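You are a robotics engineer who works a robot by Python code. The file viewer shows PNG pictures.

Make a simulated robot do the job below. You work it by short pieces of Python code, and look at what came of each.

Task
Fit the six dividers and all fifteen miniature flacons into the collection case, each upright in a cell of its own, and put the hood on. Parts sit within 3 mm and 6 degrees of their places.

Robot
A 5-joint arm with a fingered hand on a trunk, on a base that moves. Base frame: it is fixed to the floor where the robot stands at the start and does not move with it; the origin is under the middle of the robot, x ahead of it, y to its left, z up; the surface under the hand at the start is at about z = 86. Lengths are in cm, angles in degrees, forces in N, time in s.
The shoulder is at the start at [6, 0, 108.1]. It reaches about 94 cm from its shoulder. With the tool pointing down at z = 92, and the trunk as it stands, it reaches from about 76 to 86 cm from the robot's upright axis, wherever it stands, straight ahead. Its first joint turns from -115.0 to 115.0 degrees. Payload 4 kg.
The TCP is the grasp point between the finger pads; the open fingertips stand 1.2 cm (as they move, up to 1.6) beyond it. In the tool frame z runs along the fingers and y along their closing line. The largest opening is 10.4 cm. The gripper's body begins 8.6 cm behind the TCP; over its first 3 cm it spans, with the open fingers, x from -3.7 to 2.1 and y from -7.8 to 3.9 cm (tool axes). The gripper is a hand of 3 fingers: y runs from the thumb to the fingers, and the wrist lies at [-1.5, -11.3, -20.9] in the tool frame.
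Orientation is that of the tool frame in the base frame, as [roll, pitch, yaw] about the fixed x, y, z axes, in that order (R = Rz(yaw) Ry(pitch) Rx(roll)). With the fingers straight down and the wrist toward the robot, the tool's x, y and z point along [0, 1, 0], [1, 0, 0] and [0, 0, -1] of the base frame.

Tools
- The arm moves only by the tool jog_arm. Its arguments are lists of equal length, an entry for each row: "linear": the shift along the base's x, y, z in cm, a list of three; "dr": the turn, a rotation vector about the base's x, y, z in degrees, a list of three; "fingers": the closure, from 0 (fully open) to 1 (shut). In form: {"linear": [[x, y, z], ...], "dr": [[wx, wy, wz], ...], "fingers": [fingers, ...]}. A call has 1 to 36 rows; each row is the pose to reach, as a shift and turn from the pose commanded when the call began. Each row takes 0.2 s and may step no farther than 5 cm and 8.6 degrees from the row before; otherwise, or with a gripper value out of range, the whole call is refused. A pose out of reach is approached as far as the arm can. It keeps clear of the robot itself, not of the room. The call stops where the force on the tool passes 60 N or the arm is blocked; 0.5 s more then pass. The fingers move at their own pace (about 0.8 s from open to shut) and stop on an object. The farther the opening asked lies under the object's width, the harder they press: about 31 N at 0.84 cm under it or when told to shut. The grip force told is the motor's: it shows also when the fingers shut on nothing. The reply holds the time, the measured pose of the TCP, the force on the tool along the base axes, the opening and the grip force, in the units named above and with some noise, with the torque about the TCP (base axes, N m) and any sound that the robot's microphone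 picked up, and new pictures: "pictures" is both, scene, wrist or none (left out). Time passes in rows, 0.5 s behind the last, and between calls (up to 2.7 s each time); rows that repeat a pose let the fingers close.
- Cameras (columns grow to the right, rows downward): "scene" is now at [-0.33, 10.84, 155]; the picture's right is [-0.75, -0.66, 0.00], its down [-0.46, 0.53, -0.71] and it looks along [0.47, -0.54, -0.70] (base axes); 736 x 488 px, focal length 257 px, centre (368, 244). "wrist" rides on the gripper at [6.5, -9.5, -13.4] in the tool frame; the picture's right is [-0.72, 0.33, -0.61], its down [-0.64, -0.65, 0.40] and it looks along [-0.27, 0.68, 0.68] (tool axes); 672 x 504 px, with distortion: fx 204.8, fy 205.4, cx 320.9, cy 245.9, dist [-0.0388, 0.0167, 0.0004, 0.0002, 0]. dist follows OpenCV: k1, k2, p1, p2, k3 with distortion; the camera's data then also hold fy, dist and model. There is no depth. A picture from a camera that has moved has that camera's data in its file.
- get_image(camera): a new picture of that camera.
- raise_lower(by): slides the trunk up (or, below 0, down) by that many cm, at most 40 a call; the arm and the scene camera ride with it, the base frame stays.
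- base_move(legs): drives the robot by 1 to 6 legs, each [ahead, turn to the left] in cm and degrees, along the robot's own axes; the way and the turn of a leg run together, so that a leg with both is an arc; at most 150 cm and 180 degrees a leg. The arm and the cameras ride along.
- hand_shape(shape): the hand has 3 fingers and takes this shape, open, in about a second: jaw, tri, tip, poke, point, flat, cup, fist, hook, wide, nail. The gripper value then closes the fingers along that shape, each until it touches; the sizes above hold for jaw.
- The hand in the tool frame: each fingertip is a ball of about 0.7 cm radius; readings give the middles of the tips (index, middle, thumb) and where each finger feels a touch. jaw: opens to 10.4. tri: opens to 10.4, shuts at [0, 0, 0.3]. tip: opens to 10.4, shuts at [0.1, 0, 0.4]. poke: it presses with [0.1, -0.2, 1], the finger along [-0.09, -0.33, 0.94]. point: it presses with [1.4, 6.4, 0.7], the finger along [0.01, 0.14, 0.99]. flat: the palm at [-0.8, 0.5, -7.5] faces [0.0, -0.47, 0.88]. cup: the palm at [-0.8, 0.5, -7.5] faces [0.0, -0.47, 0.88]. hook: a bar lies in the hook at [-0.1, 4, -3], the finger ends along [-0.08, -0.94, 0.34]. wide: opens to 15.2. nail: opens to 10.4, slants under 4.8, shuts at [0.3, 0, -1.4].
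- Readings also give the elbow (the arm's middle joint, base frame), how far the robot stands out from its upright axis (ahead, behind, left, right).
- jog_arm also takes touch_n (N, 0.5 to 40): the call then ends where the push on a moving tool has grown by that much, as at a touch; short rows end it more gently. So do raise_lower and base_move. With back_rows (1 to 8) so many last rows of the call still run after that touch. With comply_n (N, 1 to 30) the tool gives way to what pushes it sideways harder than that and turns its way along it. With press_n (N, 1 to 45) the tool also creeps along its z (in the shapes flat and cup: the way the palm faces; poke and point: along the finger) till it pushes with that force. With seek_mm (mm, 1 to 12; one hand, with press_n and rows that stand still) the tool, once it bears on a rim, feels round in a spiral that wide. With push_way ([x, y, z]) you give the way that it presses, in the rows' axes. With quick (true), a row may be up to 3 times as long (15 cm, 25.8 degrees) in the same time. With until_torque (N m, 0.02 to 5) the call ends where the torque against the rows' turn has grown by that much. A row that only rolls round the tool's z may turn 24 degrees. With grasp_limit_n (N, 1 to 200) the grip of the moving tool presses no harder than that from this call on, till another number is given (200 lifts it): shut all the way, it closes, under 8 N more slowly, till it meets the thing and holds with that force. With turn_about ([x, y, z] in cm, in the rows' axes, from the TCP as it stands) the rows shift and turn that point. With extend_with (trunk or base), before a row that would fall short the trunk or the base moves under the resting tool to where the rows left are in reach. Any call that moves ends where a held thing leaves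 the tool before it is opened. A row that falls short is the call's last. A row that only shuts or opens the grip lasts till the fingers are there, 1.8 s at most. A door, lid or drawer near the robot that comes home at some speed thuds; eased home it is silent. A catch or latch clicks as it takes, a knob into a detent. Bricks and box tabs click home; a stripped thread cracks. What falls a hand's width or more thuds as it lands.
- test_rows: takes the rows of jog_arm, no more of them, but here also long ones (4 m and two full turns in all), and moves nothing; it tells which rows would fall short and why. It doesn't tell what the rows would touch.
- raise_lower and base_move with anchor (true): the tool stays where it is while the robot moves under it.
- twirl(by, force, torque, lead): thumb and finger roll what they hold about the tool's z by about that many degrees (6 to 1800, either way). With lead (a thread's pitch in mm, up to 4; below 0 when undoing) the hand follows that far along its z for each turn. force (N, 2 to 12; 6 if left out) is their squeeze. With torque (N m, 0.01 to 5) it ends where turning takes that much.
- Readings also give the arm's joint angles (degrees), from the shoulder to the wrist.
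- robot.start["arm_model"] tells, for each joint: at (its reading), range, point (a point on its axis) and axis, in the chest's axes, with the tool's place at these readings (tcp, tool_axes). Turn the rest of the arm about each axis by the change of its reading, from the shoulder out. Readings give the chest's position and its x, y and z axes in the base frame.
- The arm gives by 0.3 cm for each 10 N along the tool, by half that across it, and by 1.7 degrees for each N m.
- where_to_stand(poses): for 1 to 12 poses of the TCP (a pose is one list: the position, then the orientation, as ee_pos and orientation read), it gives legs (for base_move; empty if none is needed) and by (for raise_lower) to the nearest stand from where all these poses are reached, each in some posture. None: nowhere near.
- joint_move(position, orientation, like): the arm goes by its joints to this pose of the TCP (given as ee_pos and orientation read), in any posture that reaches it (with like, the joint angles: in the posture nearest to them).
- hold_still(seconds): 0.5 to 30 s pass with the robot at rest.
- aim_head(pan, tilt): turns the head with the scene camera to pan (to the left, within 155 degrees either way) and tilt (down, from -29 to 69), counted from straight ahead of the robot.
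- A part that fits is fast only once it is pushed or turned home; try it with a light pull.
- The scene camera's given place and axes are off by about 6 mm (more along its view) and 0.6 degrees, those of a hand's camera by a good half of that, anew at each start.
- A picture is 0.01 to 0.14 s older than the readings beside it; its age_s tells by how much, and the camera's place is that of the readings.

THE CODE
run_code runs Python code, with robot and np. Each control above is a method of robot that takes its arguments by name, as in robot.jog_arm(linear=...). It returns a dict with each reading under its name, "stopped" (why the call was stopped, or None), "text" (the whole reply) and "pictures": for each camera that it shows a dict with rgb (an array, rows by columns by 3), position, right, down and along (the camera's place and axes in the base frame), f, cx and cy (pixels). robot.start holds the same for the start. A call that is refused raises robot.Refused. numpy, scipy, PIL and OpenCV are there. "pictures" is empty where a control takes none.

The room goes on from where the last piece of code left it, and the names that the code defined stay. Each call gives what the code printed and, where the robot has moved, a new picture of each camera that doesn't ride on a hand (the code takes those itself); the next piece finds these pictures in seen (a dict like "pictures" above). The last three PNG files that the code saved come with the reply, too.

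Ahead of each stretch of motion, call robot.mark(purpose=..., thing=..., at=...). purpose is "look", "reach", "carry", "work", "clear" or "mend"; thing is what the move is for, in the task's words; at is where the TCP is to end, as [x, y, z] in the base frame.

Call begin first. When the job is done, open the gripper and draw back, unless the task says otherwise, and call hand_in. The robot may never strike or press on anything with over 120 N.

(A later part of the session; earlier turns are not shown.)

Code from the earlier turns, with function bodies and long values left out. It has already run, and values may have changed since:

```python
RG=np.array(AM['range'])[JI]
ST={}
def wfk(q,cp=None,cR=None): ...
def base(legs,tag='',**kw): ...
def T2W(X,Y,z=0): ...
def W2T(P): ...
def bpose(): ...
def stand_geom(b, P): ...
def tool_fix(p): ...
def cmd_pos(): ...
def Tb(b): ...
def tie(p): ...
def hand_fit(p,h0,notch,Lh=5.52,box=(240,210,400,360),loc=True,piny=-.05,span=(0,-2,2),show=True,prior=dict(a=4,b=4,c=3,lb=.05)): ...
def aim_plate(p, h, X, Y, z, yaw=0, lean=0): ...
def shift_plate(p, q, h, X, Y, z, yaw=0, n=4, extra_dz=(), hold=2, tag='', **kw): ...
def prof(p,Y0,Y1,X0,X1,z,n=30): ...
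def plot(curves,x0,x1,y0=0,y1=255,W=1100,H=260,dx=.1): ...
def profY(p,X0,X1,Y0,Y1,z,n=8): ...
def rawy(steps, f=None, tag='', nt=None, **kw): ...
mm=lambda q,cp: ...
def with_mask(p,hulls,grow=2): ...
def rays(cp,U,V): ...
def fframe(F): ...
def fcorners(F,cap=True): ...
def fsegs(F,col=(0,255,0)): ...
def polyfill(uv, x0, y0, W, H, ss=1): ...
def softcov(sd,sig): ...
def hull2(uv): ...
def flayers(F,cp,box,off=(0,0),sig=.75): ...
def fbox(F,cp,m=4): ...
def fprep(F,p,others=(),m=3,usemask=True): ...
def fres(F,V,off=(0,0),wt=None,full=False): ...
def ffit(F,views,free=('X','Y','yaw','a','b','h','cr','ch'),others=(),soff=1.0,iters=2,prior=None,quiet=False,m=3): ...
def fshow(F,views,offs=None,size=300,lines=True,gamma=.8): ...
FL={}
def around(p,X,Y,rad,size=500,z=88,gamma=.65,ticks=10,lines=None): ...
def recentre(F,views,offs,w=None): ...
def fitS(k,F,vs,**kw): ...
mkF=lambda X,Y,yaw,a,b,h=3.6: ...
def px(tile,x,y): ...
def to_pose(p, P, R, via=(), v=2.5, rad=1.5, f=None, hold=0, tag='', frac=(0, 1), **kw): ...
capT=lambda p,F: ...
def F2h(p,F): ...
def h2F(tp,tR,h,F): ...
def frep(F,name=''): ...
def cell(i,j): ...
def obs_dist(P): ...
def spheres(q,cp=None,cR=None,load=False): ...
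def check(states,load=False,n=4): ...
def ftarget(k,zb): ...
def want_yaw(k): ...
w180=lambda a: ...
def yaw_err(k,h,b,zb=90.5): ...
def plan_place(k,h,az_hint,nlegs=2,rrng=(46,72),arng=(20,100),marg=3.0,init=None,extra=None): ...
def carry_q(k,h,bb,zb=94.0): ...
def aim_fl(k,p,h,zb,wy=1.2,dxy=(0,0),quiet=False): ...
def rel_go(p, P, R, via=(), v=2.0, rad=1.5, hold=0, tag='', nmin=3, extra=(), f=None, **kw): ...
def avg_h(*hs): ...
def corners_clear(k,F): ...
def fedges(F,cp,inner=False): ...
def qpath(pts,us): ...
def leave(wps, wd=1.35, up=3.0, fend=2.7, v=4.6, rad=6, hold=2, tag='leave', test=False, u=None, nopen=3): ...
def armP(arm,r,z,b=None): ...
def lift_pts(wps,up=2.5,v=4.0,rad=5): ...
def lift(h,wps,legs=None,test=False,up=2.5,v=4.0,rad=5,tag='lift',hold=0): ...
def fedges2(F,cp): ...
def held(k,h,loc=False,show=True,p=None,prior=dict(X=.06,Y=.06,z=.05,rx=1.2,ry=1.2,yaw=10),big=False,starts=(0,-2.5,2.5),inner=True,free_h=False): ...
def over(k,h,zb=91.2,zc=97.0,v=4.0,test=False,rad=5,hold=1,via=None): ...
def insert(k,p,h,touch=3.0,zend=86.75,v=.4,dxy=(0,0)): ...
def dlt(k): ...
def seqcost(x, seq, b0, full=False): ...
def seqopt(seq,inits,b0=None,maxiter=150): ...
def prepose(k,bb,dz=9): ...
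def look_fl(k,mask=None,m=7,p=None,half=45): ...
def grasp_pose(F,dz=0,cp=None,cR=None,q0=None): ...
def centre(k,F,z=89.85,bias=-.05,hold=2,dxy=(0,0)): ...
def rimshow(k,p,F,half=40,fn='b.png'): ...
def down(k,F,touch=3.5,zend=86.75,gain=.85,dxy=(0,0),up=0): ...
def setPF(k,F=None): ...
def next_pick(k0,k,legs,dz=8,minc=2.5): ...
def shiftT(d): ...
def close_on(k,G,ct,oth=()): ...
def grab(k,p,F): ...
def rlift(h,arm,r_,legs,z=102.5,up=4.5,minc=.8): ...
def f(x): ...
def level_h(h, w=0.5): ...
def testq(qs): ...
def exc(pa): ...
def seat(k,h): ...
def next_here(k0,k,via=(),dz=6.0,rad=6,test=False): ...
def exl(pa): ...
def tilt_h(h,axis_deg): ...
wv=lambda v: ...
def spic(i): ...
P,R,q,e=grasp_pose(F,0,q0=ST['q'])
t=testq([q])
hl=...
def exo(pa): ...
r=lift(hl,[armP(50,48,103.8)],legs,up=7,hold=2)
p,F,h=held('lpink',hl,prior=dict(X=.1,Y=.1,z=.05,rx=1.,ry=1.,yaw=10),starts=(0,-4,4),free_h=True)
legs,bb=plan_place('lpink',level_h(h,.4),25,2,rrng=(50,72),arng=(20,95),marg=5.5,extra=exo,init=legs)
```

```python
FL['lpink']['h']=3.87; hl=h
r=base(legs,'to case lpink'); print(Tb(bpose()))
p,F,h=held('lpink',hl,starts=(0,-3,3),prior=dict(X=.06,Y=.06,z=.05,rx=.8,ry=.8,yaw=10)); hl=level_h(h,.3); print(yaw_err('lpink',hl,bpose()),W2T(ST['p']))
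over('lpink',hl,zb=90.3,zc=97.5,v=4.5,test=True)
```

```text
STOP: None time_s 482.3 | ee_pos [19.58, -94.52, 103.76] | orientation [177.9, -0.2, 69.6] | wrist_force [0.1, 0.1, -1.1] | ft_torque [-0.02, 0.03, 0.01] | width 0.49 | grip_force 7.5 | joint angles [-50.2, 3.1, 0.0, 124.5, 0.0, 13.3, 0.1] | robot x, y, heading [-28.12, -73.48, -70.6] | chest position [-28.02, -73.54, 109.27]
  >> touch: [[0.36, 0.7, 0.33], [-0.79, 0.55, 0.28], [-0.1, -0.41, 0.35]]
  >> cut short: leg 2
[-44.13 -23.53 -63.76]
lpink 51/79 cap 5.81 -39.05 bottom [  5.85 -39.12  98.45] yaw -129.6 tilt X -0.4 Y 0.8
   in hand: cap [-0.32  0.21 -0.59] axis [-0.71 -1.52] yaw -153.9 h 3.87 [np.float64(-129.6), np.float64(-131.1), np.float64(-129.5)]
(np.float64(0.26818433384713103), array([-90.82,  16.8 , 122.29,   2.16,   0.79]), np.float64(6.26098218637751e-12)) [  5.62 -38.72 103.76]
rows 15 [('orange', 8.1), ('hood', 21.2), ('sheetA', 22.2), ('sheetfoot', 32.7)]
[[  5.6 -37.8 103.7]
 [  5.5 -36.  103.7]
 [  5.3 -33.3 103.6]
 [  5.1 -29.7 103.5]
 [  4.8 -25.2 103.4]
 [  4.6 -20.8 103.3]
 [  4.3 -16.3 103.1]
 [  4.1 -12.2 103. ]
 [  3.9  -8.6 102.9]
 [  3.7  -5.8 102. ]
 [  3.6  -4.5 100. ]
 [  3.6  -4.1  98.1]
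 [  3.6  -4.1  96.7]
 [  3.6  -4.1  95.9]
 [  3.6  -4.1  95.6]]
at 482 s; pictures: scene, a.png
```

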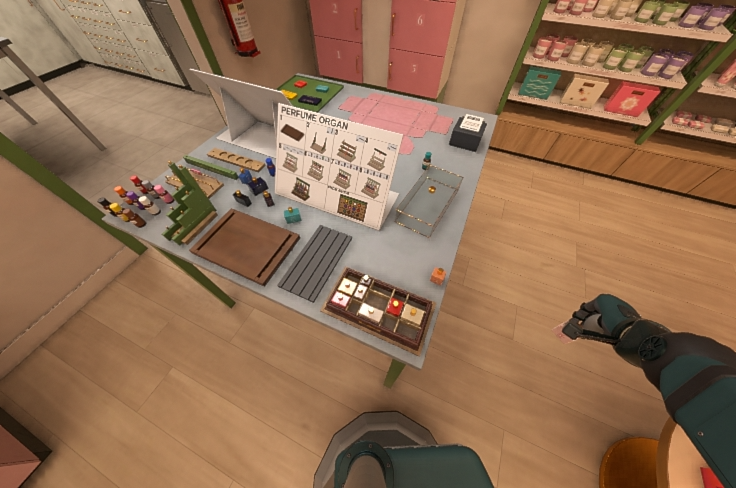

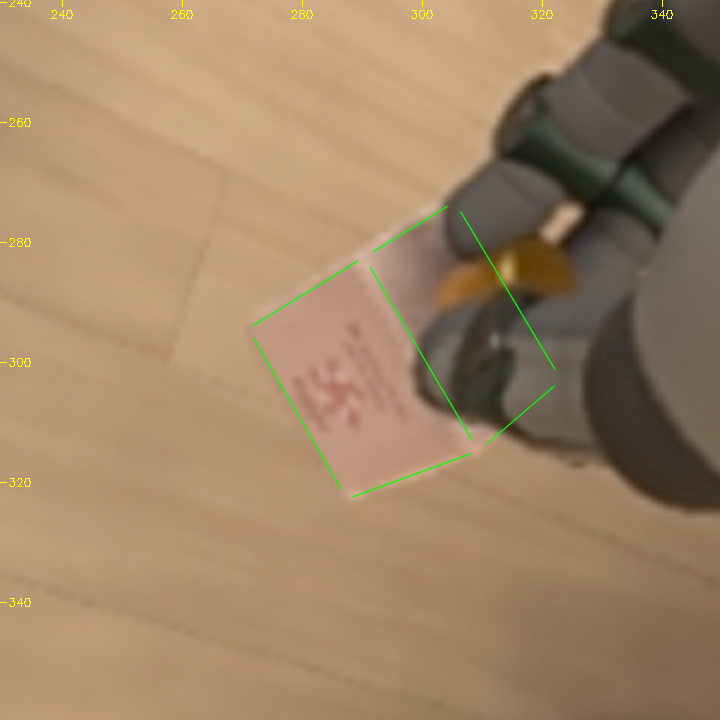

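```python
r=over('lpink',hl,zb=90.35,zc=97.5,v=4.5,hold=3)
PR=dict(X=.06,Y=.06,z=.05,rx=.8,ry=.8,yaw=10)
def hovercheck(k,h,half=38):
    p,F,h2=held(k,h,loc=True,big=True,prior=PR); corners_clear(k,F)
    F0=h2F(*tool_fix(p),h,FL[k]); frep(F0,'   by the earlier hold'); corners_clear(k,F0)
    print('cmd',W2T(cmd_pos()),'meas',W2T(ST['p']),'pic',W2T(p['tp'])); rimshow(k,p,F,half); return p,F,h2,F0
p,F,h,F0=hovercheck('lpink',hl,32)
```

```text
rows 15 [('orange', 8.1), ('hood', 21.2), ('sheetA', 22.2), ('sheetfoot', 32.7)]
STOP: None time_s 486.0 | ee_pos [21.62, -59.82, 95.73] | orientation [178.1, -0.4, 109.9] | wrist_force [-0.8, -0.4, 0.2] | ft_torque [0.0, 0.01, 0.0] | width 0.29 | grip_force 8.1 | joint angles [-91.0, 16.8, 0.0, 122.4, 0.0, 1.8, 0.7] | robot x, y, heading [-28.12, -73.48, -70.6] | chest position [-28.02, -73.52, 109.27]
  >> mean force: [0.15, -0.48, -0.78]
  >> touch: [[0.3, 0.75, 0.41], [-0.84, 0.65, 0.46], [-0.13, -0.39, 0.29]]
  >> joints allow a turn about the tool's z of: [0.0, 0.0]
loc: shift [-0.01  0.09 -0.03] rot [-0.03 -0.15 -0.  ] score 176 [(86, 0.13), (91, 0.09), (0, 0), (32, 0.42)]
lpink 56/77 cap 4.00 -4.20 bottom [ 4.06 -4.13 90.47] yaw -89.9 tilt X -0.7 Y -0.9
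   in hand: cap [-0.37  0.25 -0.63] axis [ 0.16 -1.09] yaw -153.4 h 3.87 [np.float64(-89.6), np.float64(-89.6), np.float64(-89.9)]
   room -X 0.26 +X 0.05 -Y 0.37 +Y -0.05
   by the earlier hold cap 3.95 -4.19 bottom [ 3.99 -4.19 90.42] yaw -89.5 tilt X -0.4 Y 0.0
   room -X 0.18 +X 0.11 -Y 0.30 +Y 0.00
cmd [ 3.61 -4.11 95.65] meas [ 3.53 -4.02 95.73] pic [ 3.59 -4.06 95.69]
at 486 s; pictures: scene, a.png, b.png
```

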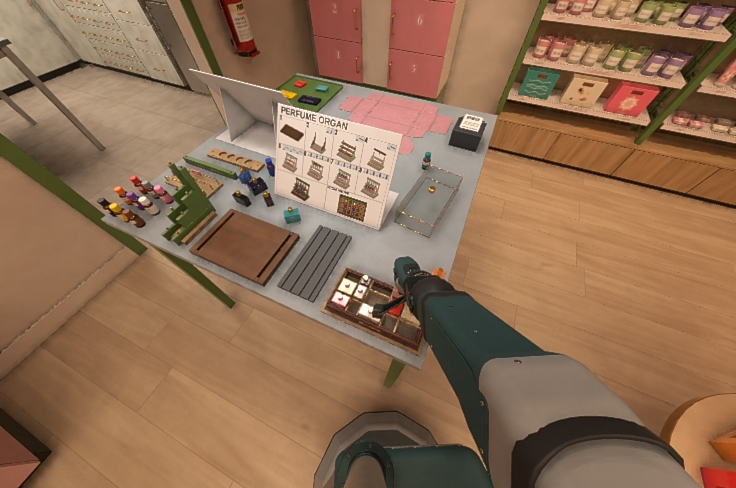

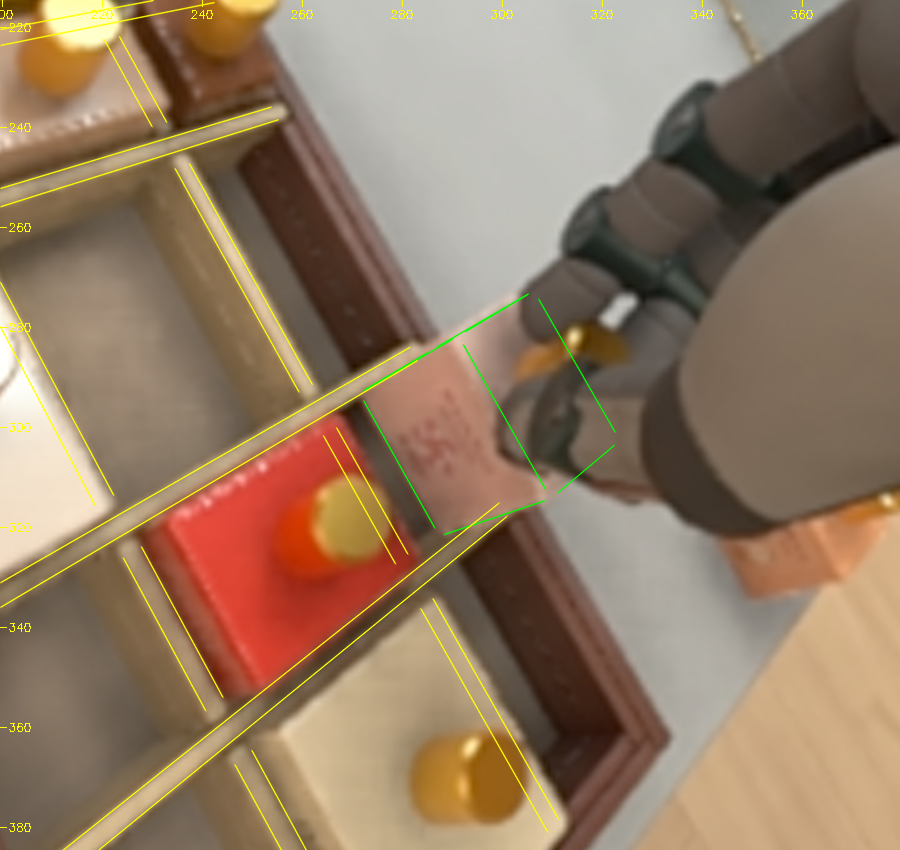

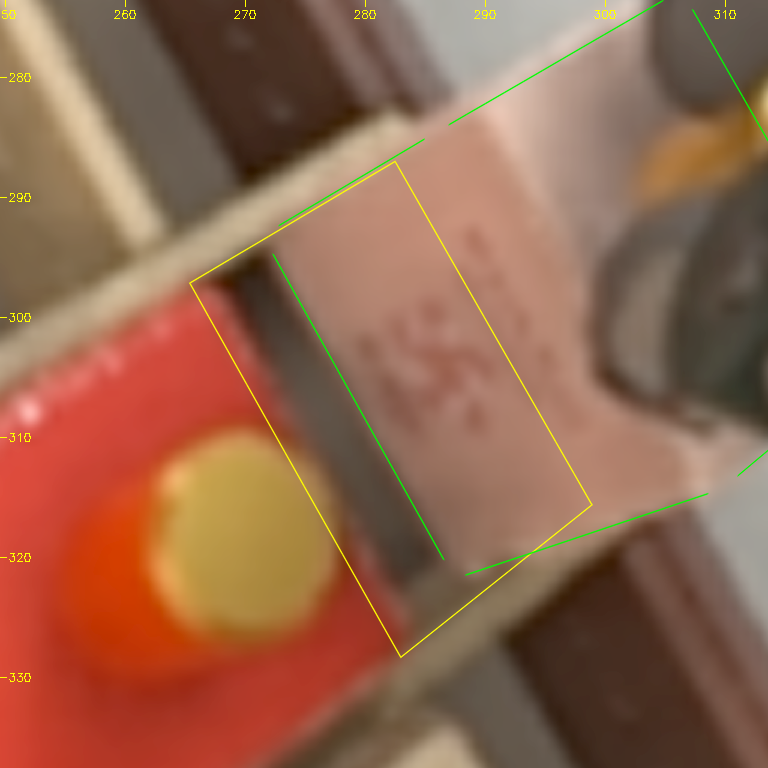

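```python
hl=h
r=centre('lpink',F,z=89.9,bias=0,dxy=(.02,.02))
p,F,h,F0=hovercheck('lpink',hl,32)
```

```text
shift [-0.08 -0.18 -0.57]
STOP: None time_s 486.9 | ee_pos [21.61, -60.14, 95.17] | orientation [178.1, -0.4, 109.9] | wrist_force [-0.4, 0.6, -1.4] | ft_torque [0.0, -0.01, 0.02] | width 0.29 | grip_force 7.6 | joint angles [-90.8, 17.3, 0.0, 123.0, 0.0, 0.7, 0.6] | robot x, y, heading [-28.12, -73.48, -70.6] | chest position [-28.02, -73.53, 109.27]
  >> mean force: [0.04, -0.07, -0.34]
  >> touch: [[0.32, 0.63, 0.41], [-0.81, 0.7, 0.43], [-0.12, -0.47, 0.45]]
  >> joints allow a turn about the tool's z of: [0.0, 0.0]
loc: shift [-0.03  0.01 -0.13] rot [-0.05 -0.16  0.07] score 180 [(90, 0.15), (90, 0.08), (0, 0), (32, 0.37)]
lpink 38/75 cap 3.82 -4.42 bottom [ 3.78 -4.25 89.83] yaw -90.7 tilt X 0.5 Y -1.9
   in hand: cap [-0.39  0.22 -0.65] axis [ 1.77 -1.71] yaw -152.6 h 3.87 [np.float64(-90.7), np.float64(-91.2), np.float64(-89.8)]
   room -X -0.03 +X 0.31 -Y 0.23 +Y 0.06
   by the earlier hold cap 3.86 -4.41 bottom [ 3.93 -4.34 89.81] yaw -89.9 tilt X -0.8 Y -0.8
   room -X 0.13 +X 0.19 -Y 0.15 +Y 0.16
cmd [ 3.53 -4.29 95.07] meas [ 3.56 -4.34 95.17] pic [ 3.47 -4.2  95.13]
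at 487 s; pictures: scene, a.png, b.png
```

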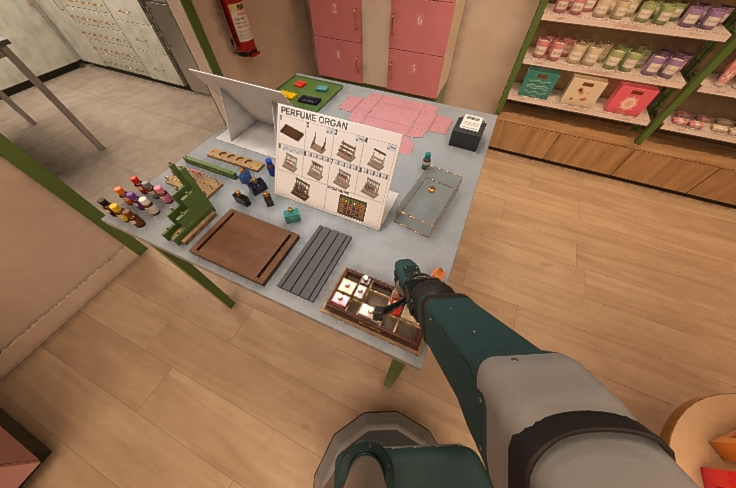

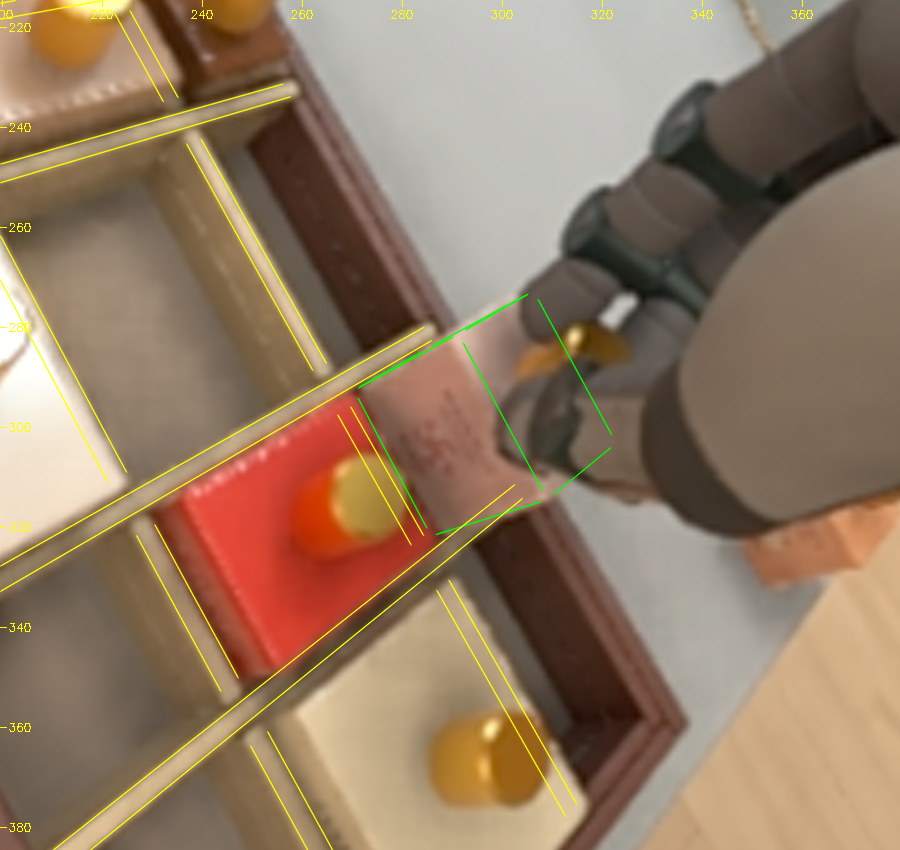

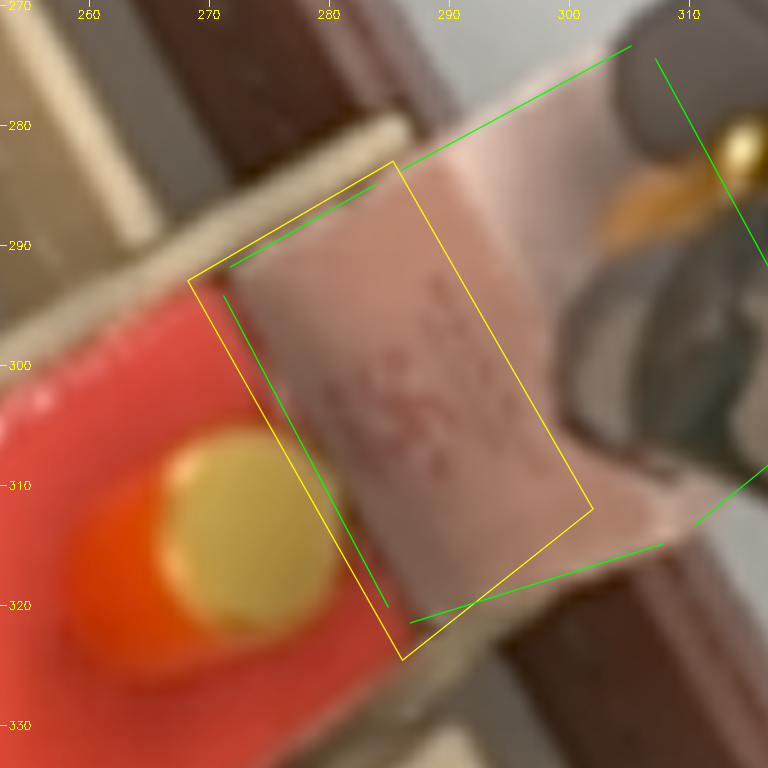

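```python
r=down('lpink',F0,gain=1.0,zend=86.85)
p2,F2=seat('lpink',hl)
```

```text
STOP: stopped in row 9: the force on the tool changed by as much as was asked; the commanded pose now lies on the row's line, as far along as the tool got time_s 489.6 | ee_pos [21.71, -59.99, 92.24] | orientation [178.0, -0.3, 109.8] | wrist_force [0.4, 0.6, 0.4] | ft_torque [0.01, -0.04, 0.01] | width 0.34 | grip_force 7.4 | joint angles [-90.8, 21.1, 0.0, 123.5, 0.0, -3.6, 0.5] | robot x, y, heading [-28.12, -73.48, -70.6] | chest position [-28.03, -73.52, 109.27]
  >> touch: [[0.32, 0.75, 0.4], [-0.81, 0.59, 0.4], [-0.09, -0.4, 0.4]]
  >> joints allow a turn about the tool's z of: [0.0, 0.0]
  >> stopped in row 9: the force on the tool changed by as much as was asked; the commanded pose now lies on the row's line, as far along as the tool got
   shift 0.04 0.01 went -2.93 of -2.96
loc: shift [-0.03  0.07 -0.11] rot [ 0.03 -0.16 -0.07] score 177 [(87, 0.15), (93, 0.08), (0, 0), (34, 0.48)]
lpink cap 4.02 -4.37 bottom [ 4.09 -4.3  87.03] yaw -89.9 tilt X -0.8 Y -0.8
   room -X 0.29 +X 0.03 -Y 0.19 +Y 0.13
at 490 s; pictures: scene, b.png
```

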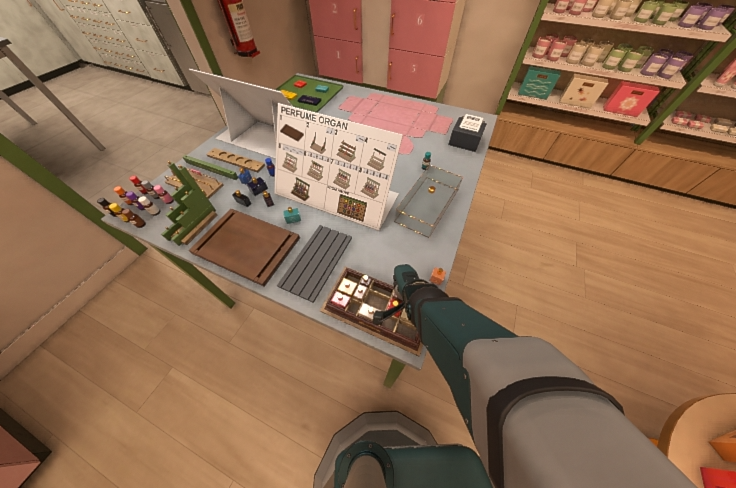

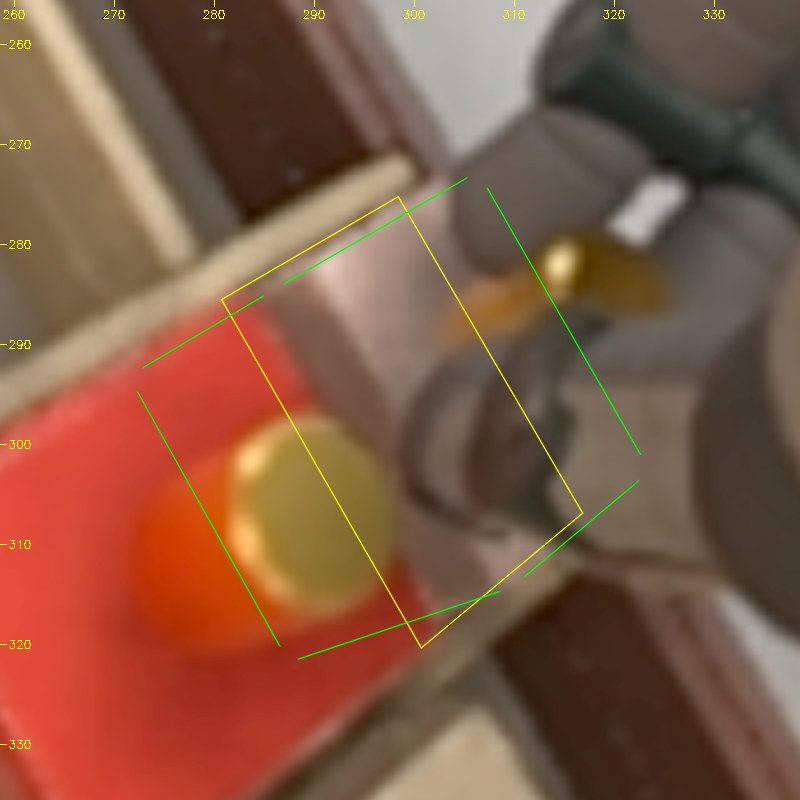

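```python
setPF('lpink',F2)
r=next_here('lpink','orange',dz=5.5,rad=3.5)
p,F=look_fl('orange')
```

```text
[ 14.72 -12.02  96.88] [-79.02  25.04 107.27   8.39   0.01] (np.float64(8.42652214474915), np.float64(58.68721333155805), np.float64(79.01858632327026)) [('orange', -1.4), ('case', 4.7), ('hood', 10.0), ('sheetA', 21.9)]
rows 14 [('case', 3.7), ('orange', 4.1), ('hood', 11.6), ('sheetA', 22.9)]
STOP: None time_s 493.0 | ee_pos [31.79, -69.04, 96.88] | orientation [177.7, -0.1, 98.5] | wrist_force [0.1, -0.1, 0.1] | ft_torque [-0.01, -0.02, 0.0] | width 2.73 | grip_force 0.0 | joint angles [-79.2, 25.1, 0.0, 107.2, 0.0, 8.6, 0.1] | robot x, y, heading [-28.12, -73.48, -70.6] | chest position [-28.02, -73.52, 109.27]
  >> mean force: [0.01, -0.12, -0.27]
  >> joints allow a turn about the tool's z of: [0.0, 0.0]
X=14.98(0.01) Y=-12.28(0.01) yaw=-2.17(0.28) h=3.66(0.03) ch=2.20(0.02) rms [9.3] offs [[0.0, 0.0]]
X=15.05(0.02) Y=-12.30(0.01) yaw=-2.18(0.27) a=2.97(0.02) b=3.36(0.01) h=3.56(0.03) ch=2.20(0.02) rms [9.2] offs [[0.0, 0.0]]
   moved from the estimate by [ 0.12 -0.12 -0.2 ] dims 2.89 3.31
at 493 s; pictures: scene, c.png, a.png, b.png
```

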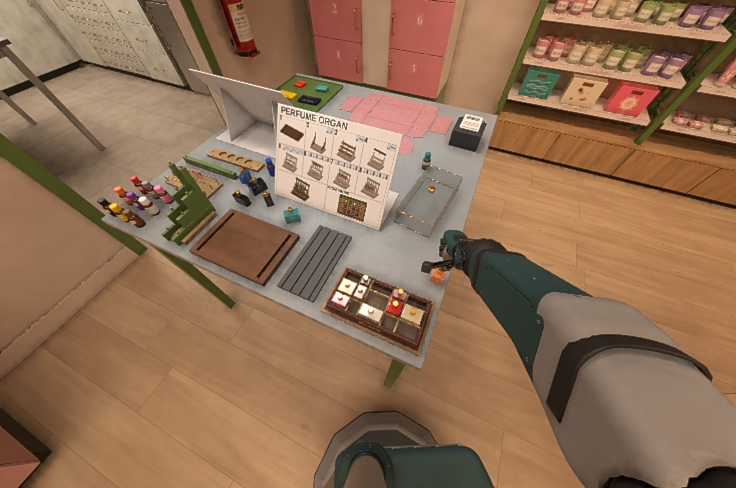

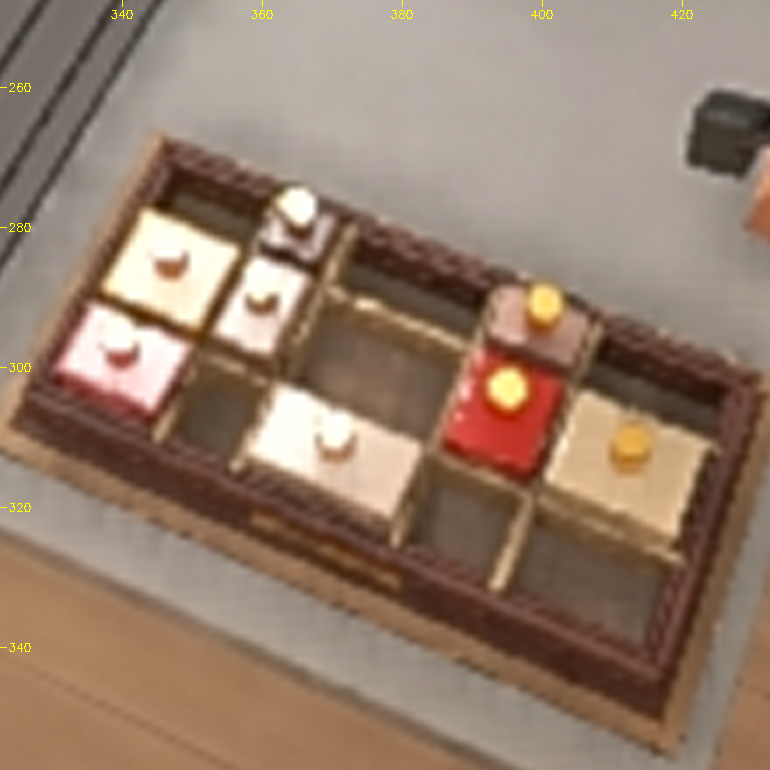

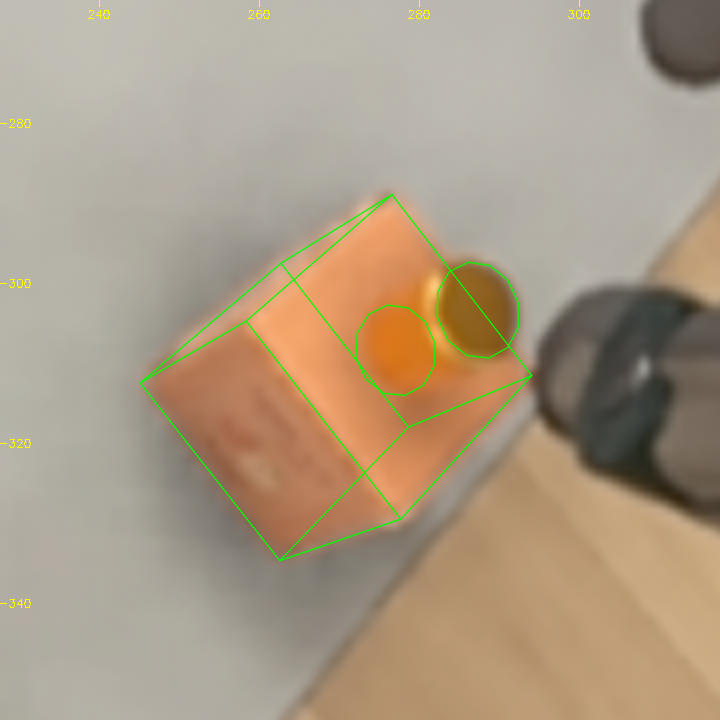

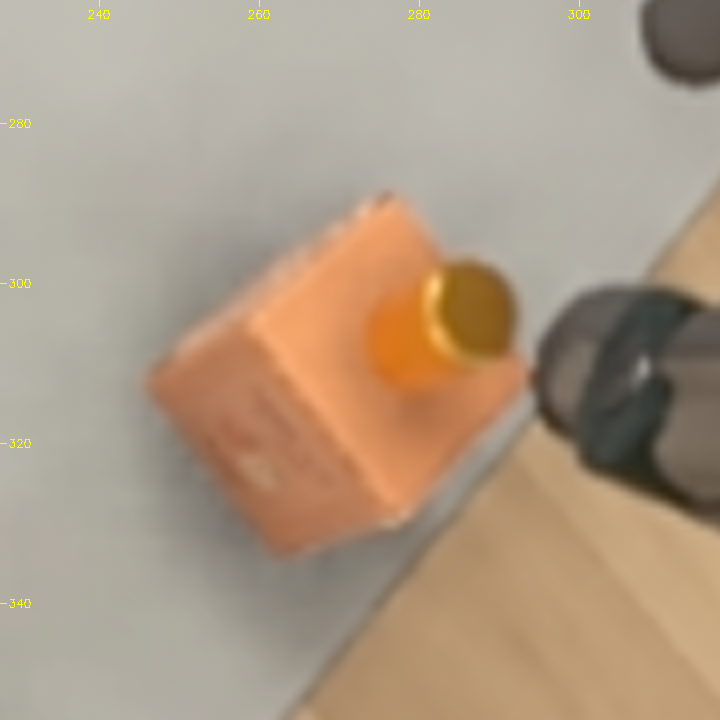

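```python
CAPT=np.array([-.14,.08,0])
F=dict(F,h=3.82,ch=2.0,X=F['X']-.04)
ho=grab('orange',p,F)
```

```text
STOP: None time_s 494.5 | ee_pos [31.77, -69.21, 91.35] | orientation [177.7, 0.0, 98.4] | wrist_force [0.8, -0.8, 0.1] | ft_torque [0.02, 0.0, 0.0] | width 2.73 | grip_force 0.1 | joint angles [-78.9, 31.0, 0.0, 108.4, 0.0, 1.5, -0.1] | robot x, y, heading [-28.12, -73.48, -70.6] | chest position [-28.02, -73.53, 109.27]
  >> mean force: [0.49, 0.09, 0.07]
  >> joints allow a turn about the tool's z of: [0.0, 0.0]
X=14.99(0.01) Y=-12.36(0.00) yaw=-2.15(0.21) rms [7.6] offs [[0.0, 0.0]]
cap top in tool [-0.12  0.14 -0.33]
STOP: None time_s 496.1 | ee_pos [31.76, -69.22, 91.37] | orientation [178.0, 0.0, 98.4] | wrist_force [0.0, -0.4, 0.2] | ft_torque [0.01, -0.05, -0.02] | width 0.35 | grip_force 5.6 | joint angles [-78.9, 30.9, 0.0, 108.4, 0.0, 1.5, -0.1] | robot x, y, heading [-28.12, -73.48, -70.6] | chest position [-28.02, -73.52, 109.27]
  >> mean force: [0.15, 0.2, 0.4]
  >> touch: [[0.34, 0.42, 0.49], [-0.63, 0.35, 0.34], [0.01, -0.8, 0.3]]
  >> joints allow a turn about the tool's z of: [0.0, 0.0]
[[0.72, 0.74, 0.49], [-1.12, 0.63, 0.25], [-0.04, -1.42, 0.3]]
X=14.77(0.01) Y=-12.49(0.01) yaw=0.36(0.22) rms [9.8] offs [[0.0, 0.0]]
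cap top in tool [-0.19 -0.09 -0.32]
at 496 s; pictures: scene, b.png, a.png
```

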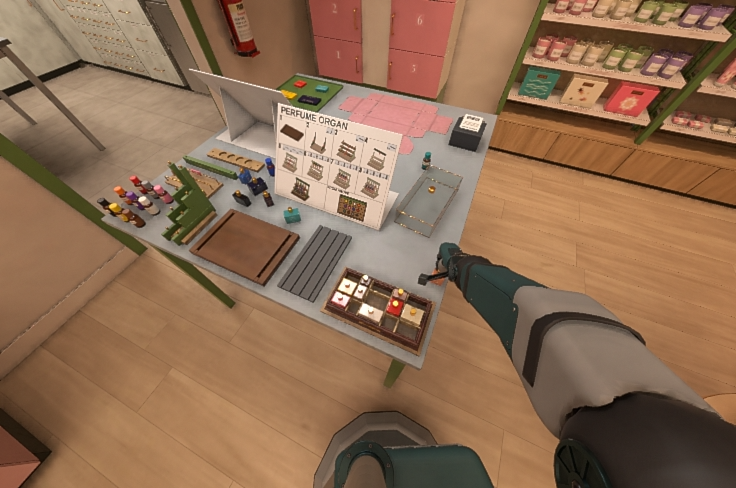

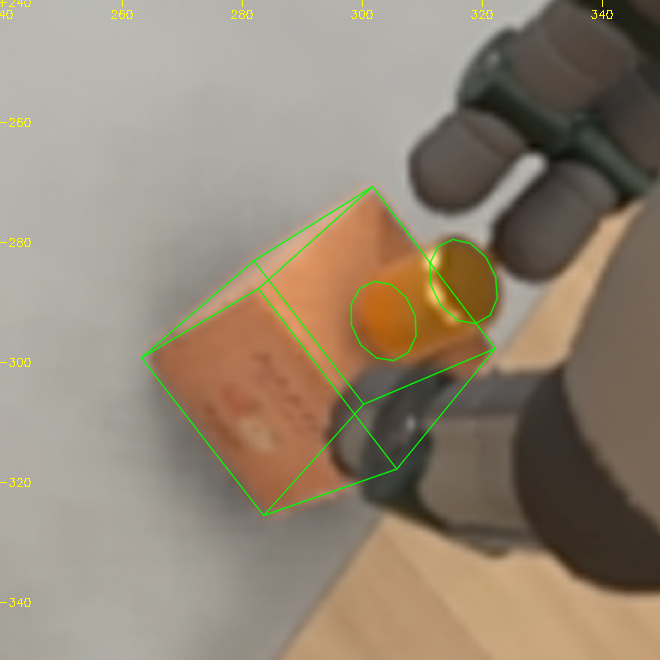

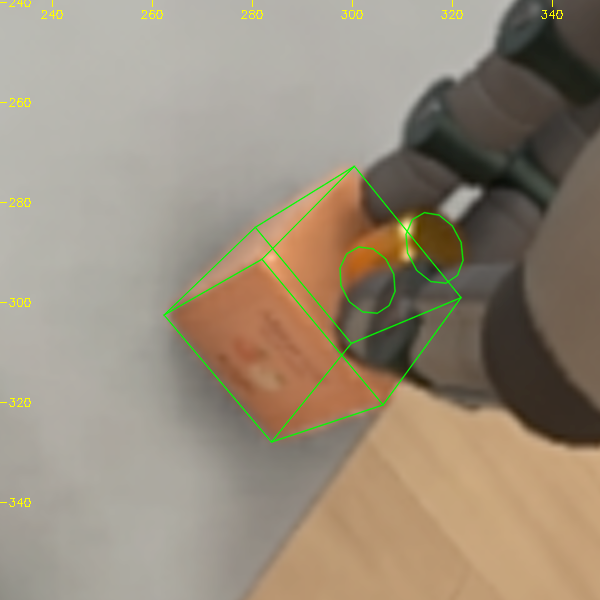

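```python
robot.mark(purpose='carry',thing='orange flacon',at=(ftarget('orange',86.9)+[0,0,5.3]).round(1).tolist())
def exf(pa):
    b=Tb(pa[-1]); return .004*(b[2]+86)**2+.05*(b[0]+44)**2
legs,bb=plan_place('orange',ho,15,1,rrng=(42,72),arng=(20,99),marg=4.5,extra=exf,init=[[-12,-15]])
q=carry_q('orange',ho,bb,96.0); Pc=wfk(q)[0]; print(W2T(Pc),q)
lift(ho,[Pc],legs,up=6,test=True)
```

```text
legs [[-12.96, -20.86]] end [-47.6 -11.1 -84.6] az 14.4 r 45.3 arm 99.1 yaw err 0.00 ik 0.00 {'legR': 6.0, 'table': 11.3}
  arm as it is: [('case', 4.6), ('hood', 10.4), ('sheetA', 21.2), ('knob', 24.6)] ends at [ 11.5 -21.5  91.6]
[ -5.38  -1.28 101.5 ] [-99.33   1.4  130.96   8.44  -0.29]
rows 12 [('case', 2.3), ('hood', 10.9), ('sheetA', 20.7), ('knob', 24.4)] end [ -5.4  -1.3 101.5] [-99.3   1.4 131.    8.4  -0.3]
  drive [('case', 3.1), ('hood', 28.8), ('sheetA', 29.6), ('sheetfoot', 38.6)] ends [ -3.5  -4.1 101.5]
at 496 s; pictures: none, as the robot has not moved
```

```python
legs,bb=plan_place('orange',ho,15,1,rrng=(43,72),arng=(20,96),marg=4.5,extra=exf,init=legs)
q=carry_q('orange',ho,bb,96.3); Pc=wfk(q)[0]; q2=carry_q('orange',ho,bb,86.8); q2[0]-=2.5; t=testq([q,q2]); print(q,q2,t[:120])
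if t.startswith('every'):
    r=lift(ho,[Pc],legs,up=6.5,hold=2)
    p,F,h=held('orange',ho,prior=dict(X=.1,Y=.1,z=.05,rx=1.,ry=1.,yaw=10),starts=(0,-4,4),free_h=True); print(r['fingertips'])
    legs,bb=plan_place('orange',level_h(h,.4),15,1,rrng=(43,72),arng=(20,96),marg=4.5,extra=exf,init=legs)
```

```text
legs [[-12.99, -17.91]] end [-48.  -11.2 -81.7] az 14.4 r 45.4 arm 96.1 yaw err 0.01 ik 0.00 {'legR': 6.0, 'table': 11.4}
  arm as it is: [('case', 4.0), ('hood', 10.4), ('sheetA', 21.0), ('knob', 24.6)] ends at [ 11.6 -18.5  91.6]
[-96.38   1.1  130.7    8.99  -0.29] [-98.88  14.09 134.99  -8.28  -0.29] every row is in reach
fingertips at the last pose, as now bent (base frame): [[13.7, -55.3, 91.9], [14.3, -57.0, 92.1], 
rows 12 [('case', 2.8), ('hood', 10.9), ('sheetA', 20.7), ('knob', 24.4)] end [ -4.   -3.2 101.8] [-96.4   1.1 130.7   9.   -0.3]
  drive [('case', 3.4), ('hood', 28.8), ('sheetA', 29.7), ('sheetfoot', 38.5)] ends [ -3.5  -4.1 101.8]
STOP: None time_s 499.0 | ee_pos [14.2, -58.07, 101.79] | orientation [177.7, 0.1, 116.1] | wrist_force [0.5, 0.1, -0.7] | ft_torque [0.0, 0.01, 0.0] | width 0.15 | grip_force 7.9 | joint angles [-96.5, 1.0, 0.0, 130.8, 0.0, 8.9, -0.2] | robot x, y, heading [-28.12, -73.48, -70.6] | chest position [-28.03, -73.53, 109.27]
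  >> mean force: [-0.03, 0.56, -0.7]
  >> touch: [[0.43, 0.52, 0.51], [-0.62, 0.29, 0.28], [0.0, -0.73, 0.42]]
  >> joints allow a turn about the tool's z of: [0.0, 0.0]
orange 64/104 cap -3.96 -3.30 bottom [-3.97 -3.39 96.37] yaw 21.1 tilt X 0.1 Y 1.1
   in hand: cap [-0.18 -0.1  -0.58] axis [-0.66 -3.06] yaw 101.8 h 4.04 [np.float64(21.1), np.float64(21.1), np.float64(21.1)]
[[0.6, 0.82, 0.41], [-1.12, 0.63, 0.25], [0.0, -1.32, 0.32]]
legs [[-14.82, -20.21]] end [-48.2  -9.4 -84. ] az 12.1 r 45.4 arm 96.1 yaw err 0.01 ik 0.00 {'legR': 6.0, 'table': 11.4}
  arm as it is: [('case', 3.5), ('hood', 28.9), ('sheetA', 29.7), ('sheetfoot', 38.5)] ends at [ -3.6  -4.  101.8]
at 499 s; pictures: scene, a.png
```

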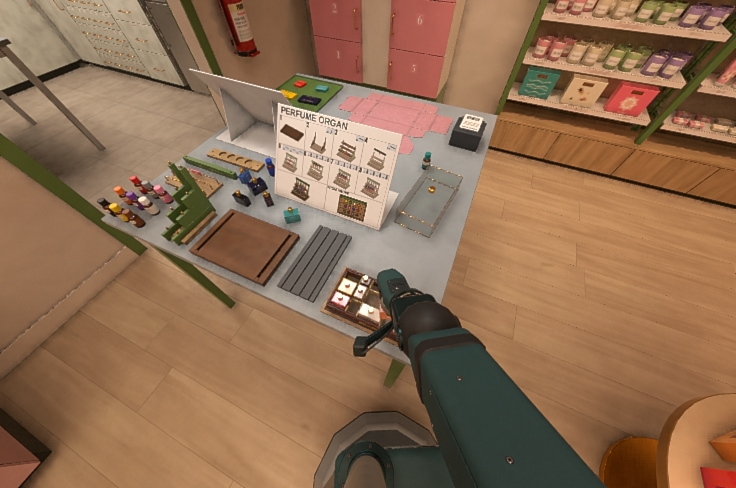

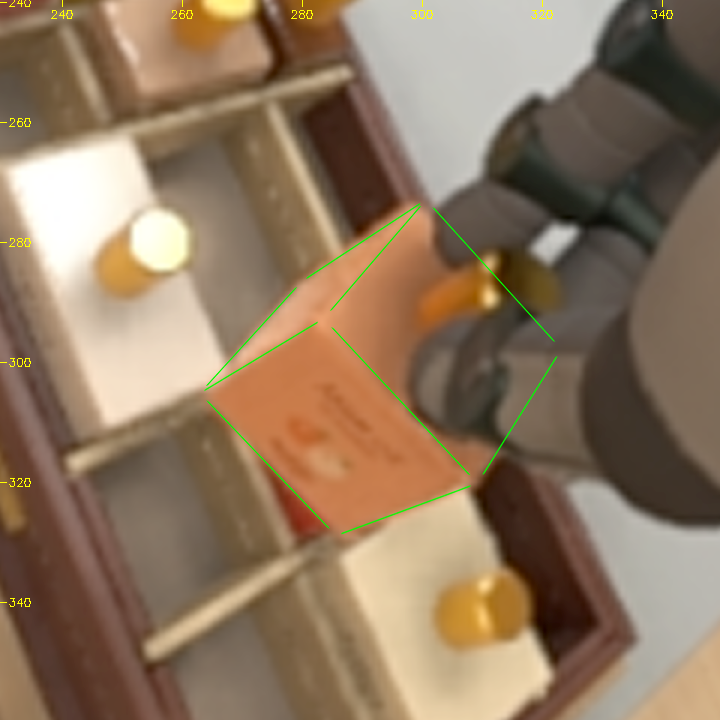

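```python
FL['orange']['h']=4.0; ho=h
r=base(legs,'to case orange'); print(Tb(bpose()))
p,F,h=held('orange',ho,loc=True,big=True,prior=PR); ho=level_h(h,.3); print(yaw_err('orange',ho,bpose()))
P,R=aim_fl('orange',p,ho,90.3)
```

```text
STOP: None time_s 500.9 | ee_pos [14.52, -58.78, 101.86] | orientation [177.7, 0.1, 96.3] | wrist_force [0.3, -0.5, -0.5] | ft_torque [-0.04, -0.02, -0.01] | width 0.14 | grip_force 8.9 | joint angles [-96.5, 1.0, 0.0, 130.6, 0.0, 9.0, -0.1] | robot x, y, heading [-30.32, -59.54, -90.5] | chest position [-30.34, -59.31, 109.15]
  >> touch: [[0.4, 0.5, 0.45], [-0.64, 0.31, 0.3], [0.04, -0.71, 0.44]]
[-48.12  -9.68 -83.58]
loc: shift [-0.05  0.04  0.07] rot [ 0.01 -0.05  0.01] score 74 [(46, 0.19), (28, 0.09), (0, 0), (17, 0.19)]
orange 68/105 cap -3.64 -4.09 bottom [-3.85 -4.17 96.46] yaw 0.8 tilt X 2.4 Y 0.9
   in hand: cap [-0.17 -0.04 -0.57] axis [-0.26 -4.89] yaw 102.4 h 4.00 [np.float64(0.8), np.float64(0.7), np.float64(1.5)]
(np.float64(0.21672995476025392), array([-96.32,   8.09, 135.32,  -4.52,   0.28]), np.float64(1.3435917513068865e-12))
aim [-3.42 -4.18 95.65] [-96.2   8.5 135.3  -4.9   0.4] left: yaw 0.0 tilt [ 0.  -0.1]
at 501 s; pictures: scene, a.png
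```

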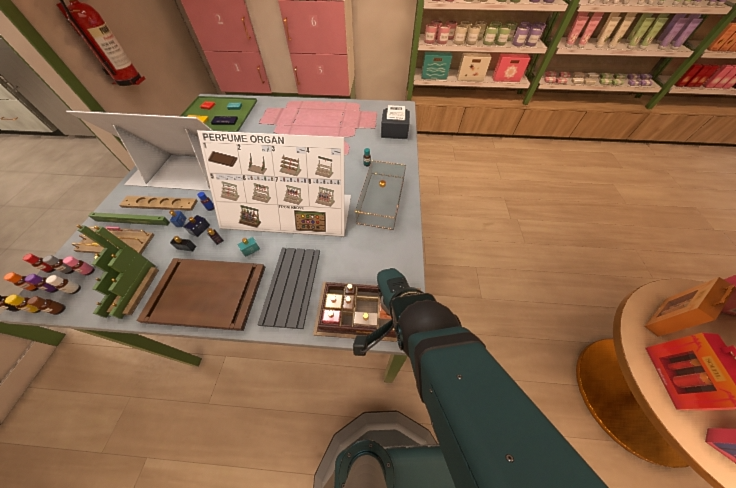

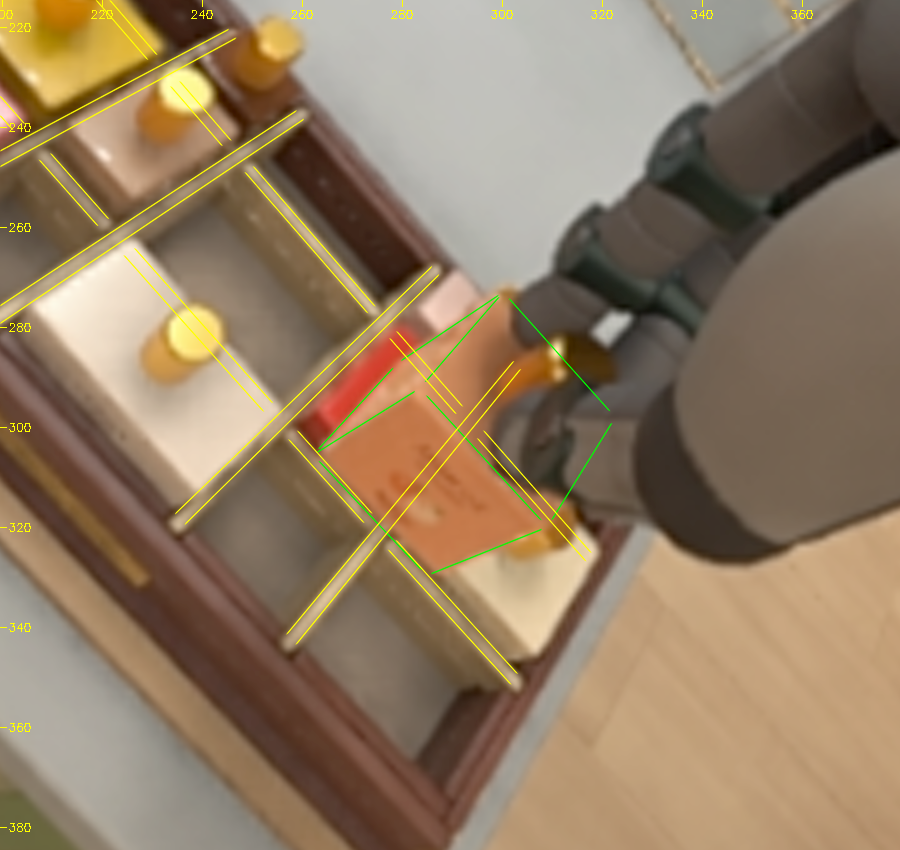

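```python
ho=level_h(h,.65)
P,R=aim_fl('orange',p,ho,90.3)
r=rel_go(p,P,R,via=[P+[0,0,4]],v=1.5,rad=1.5,hold=3,tag='hover orange')
p,F,h,F0=hovercheck('orange',ho,34)
```

```text
aim [-3.37 -4.17 95.65] [-96.2   8.7 134.6  -3.5   0.4] left: yaw 0.1 tilt [ 0.  -0.1]
STOP: None time_s 502.8 | ee_pos [14.51, -58.94, 95.68] | orientation [176.9, -0.3, 95.6] | wrist_force [-0.2, -0.6, -0.3] | ft_torque [0.02, 0.03, 0.0] | width 0.11 | grip_force 8.0 | joint angles [-96.3, 8.7, 0.0, 134.7, 0.0, -3.5, 0.5] | robot x, y, heading [-30.32, -59.54, -90.5] | chest position [-30.34, -59.31, 109.15]
  >> mean force: [0.14, 0.13, -0.76]
  >> touch: [[0.36, 0.51, 0.51], [-0.64, 0.29, 0.44], [0.06, -0.68, 0.41]]
  >> joints allow a turn about the tool's z of: [0.0, 0.0]
loc: shift [0.05 0.08 0.11] rot [ 0.02 -0.08  0.06] score 63 [(41, 0.19), (25, 0.09), (0, 0), (15, 0.23)]
orange 64/103 cap -3.84 -4.20 bottom [-3.7  -4.22 90.23] yaw 1.2 tilt X -1.5 Y 0.2
   in hand: cap [-0.11 -0.27 -0.57] axis [-0.84 -1.75] yaw 101.2 h 4.00 [np.float64(1.3), np.float64(1.2), np.float64(1.3)]
   room -X -0.02 +X 0.27 -Y 0.25 +Y 0.01
   by the earlier hold cap -3.74 -4.24 bottom [-3.74 -4.22 90.24] yaw 0.0 tilt X 0.1 Y -0.2
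   room -X -0.03 +X 0.34 -Y 0.27 +Y 0.05
cmd [-3.48 -4.17 95.72] meas [-3.63 -3.99 95.68] pic [-3.66 -4.11 95.55]
at 503 s; pictures: scene, a.png, b.png
```

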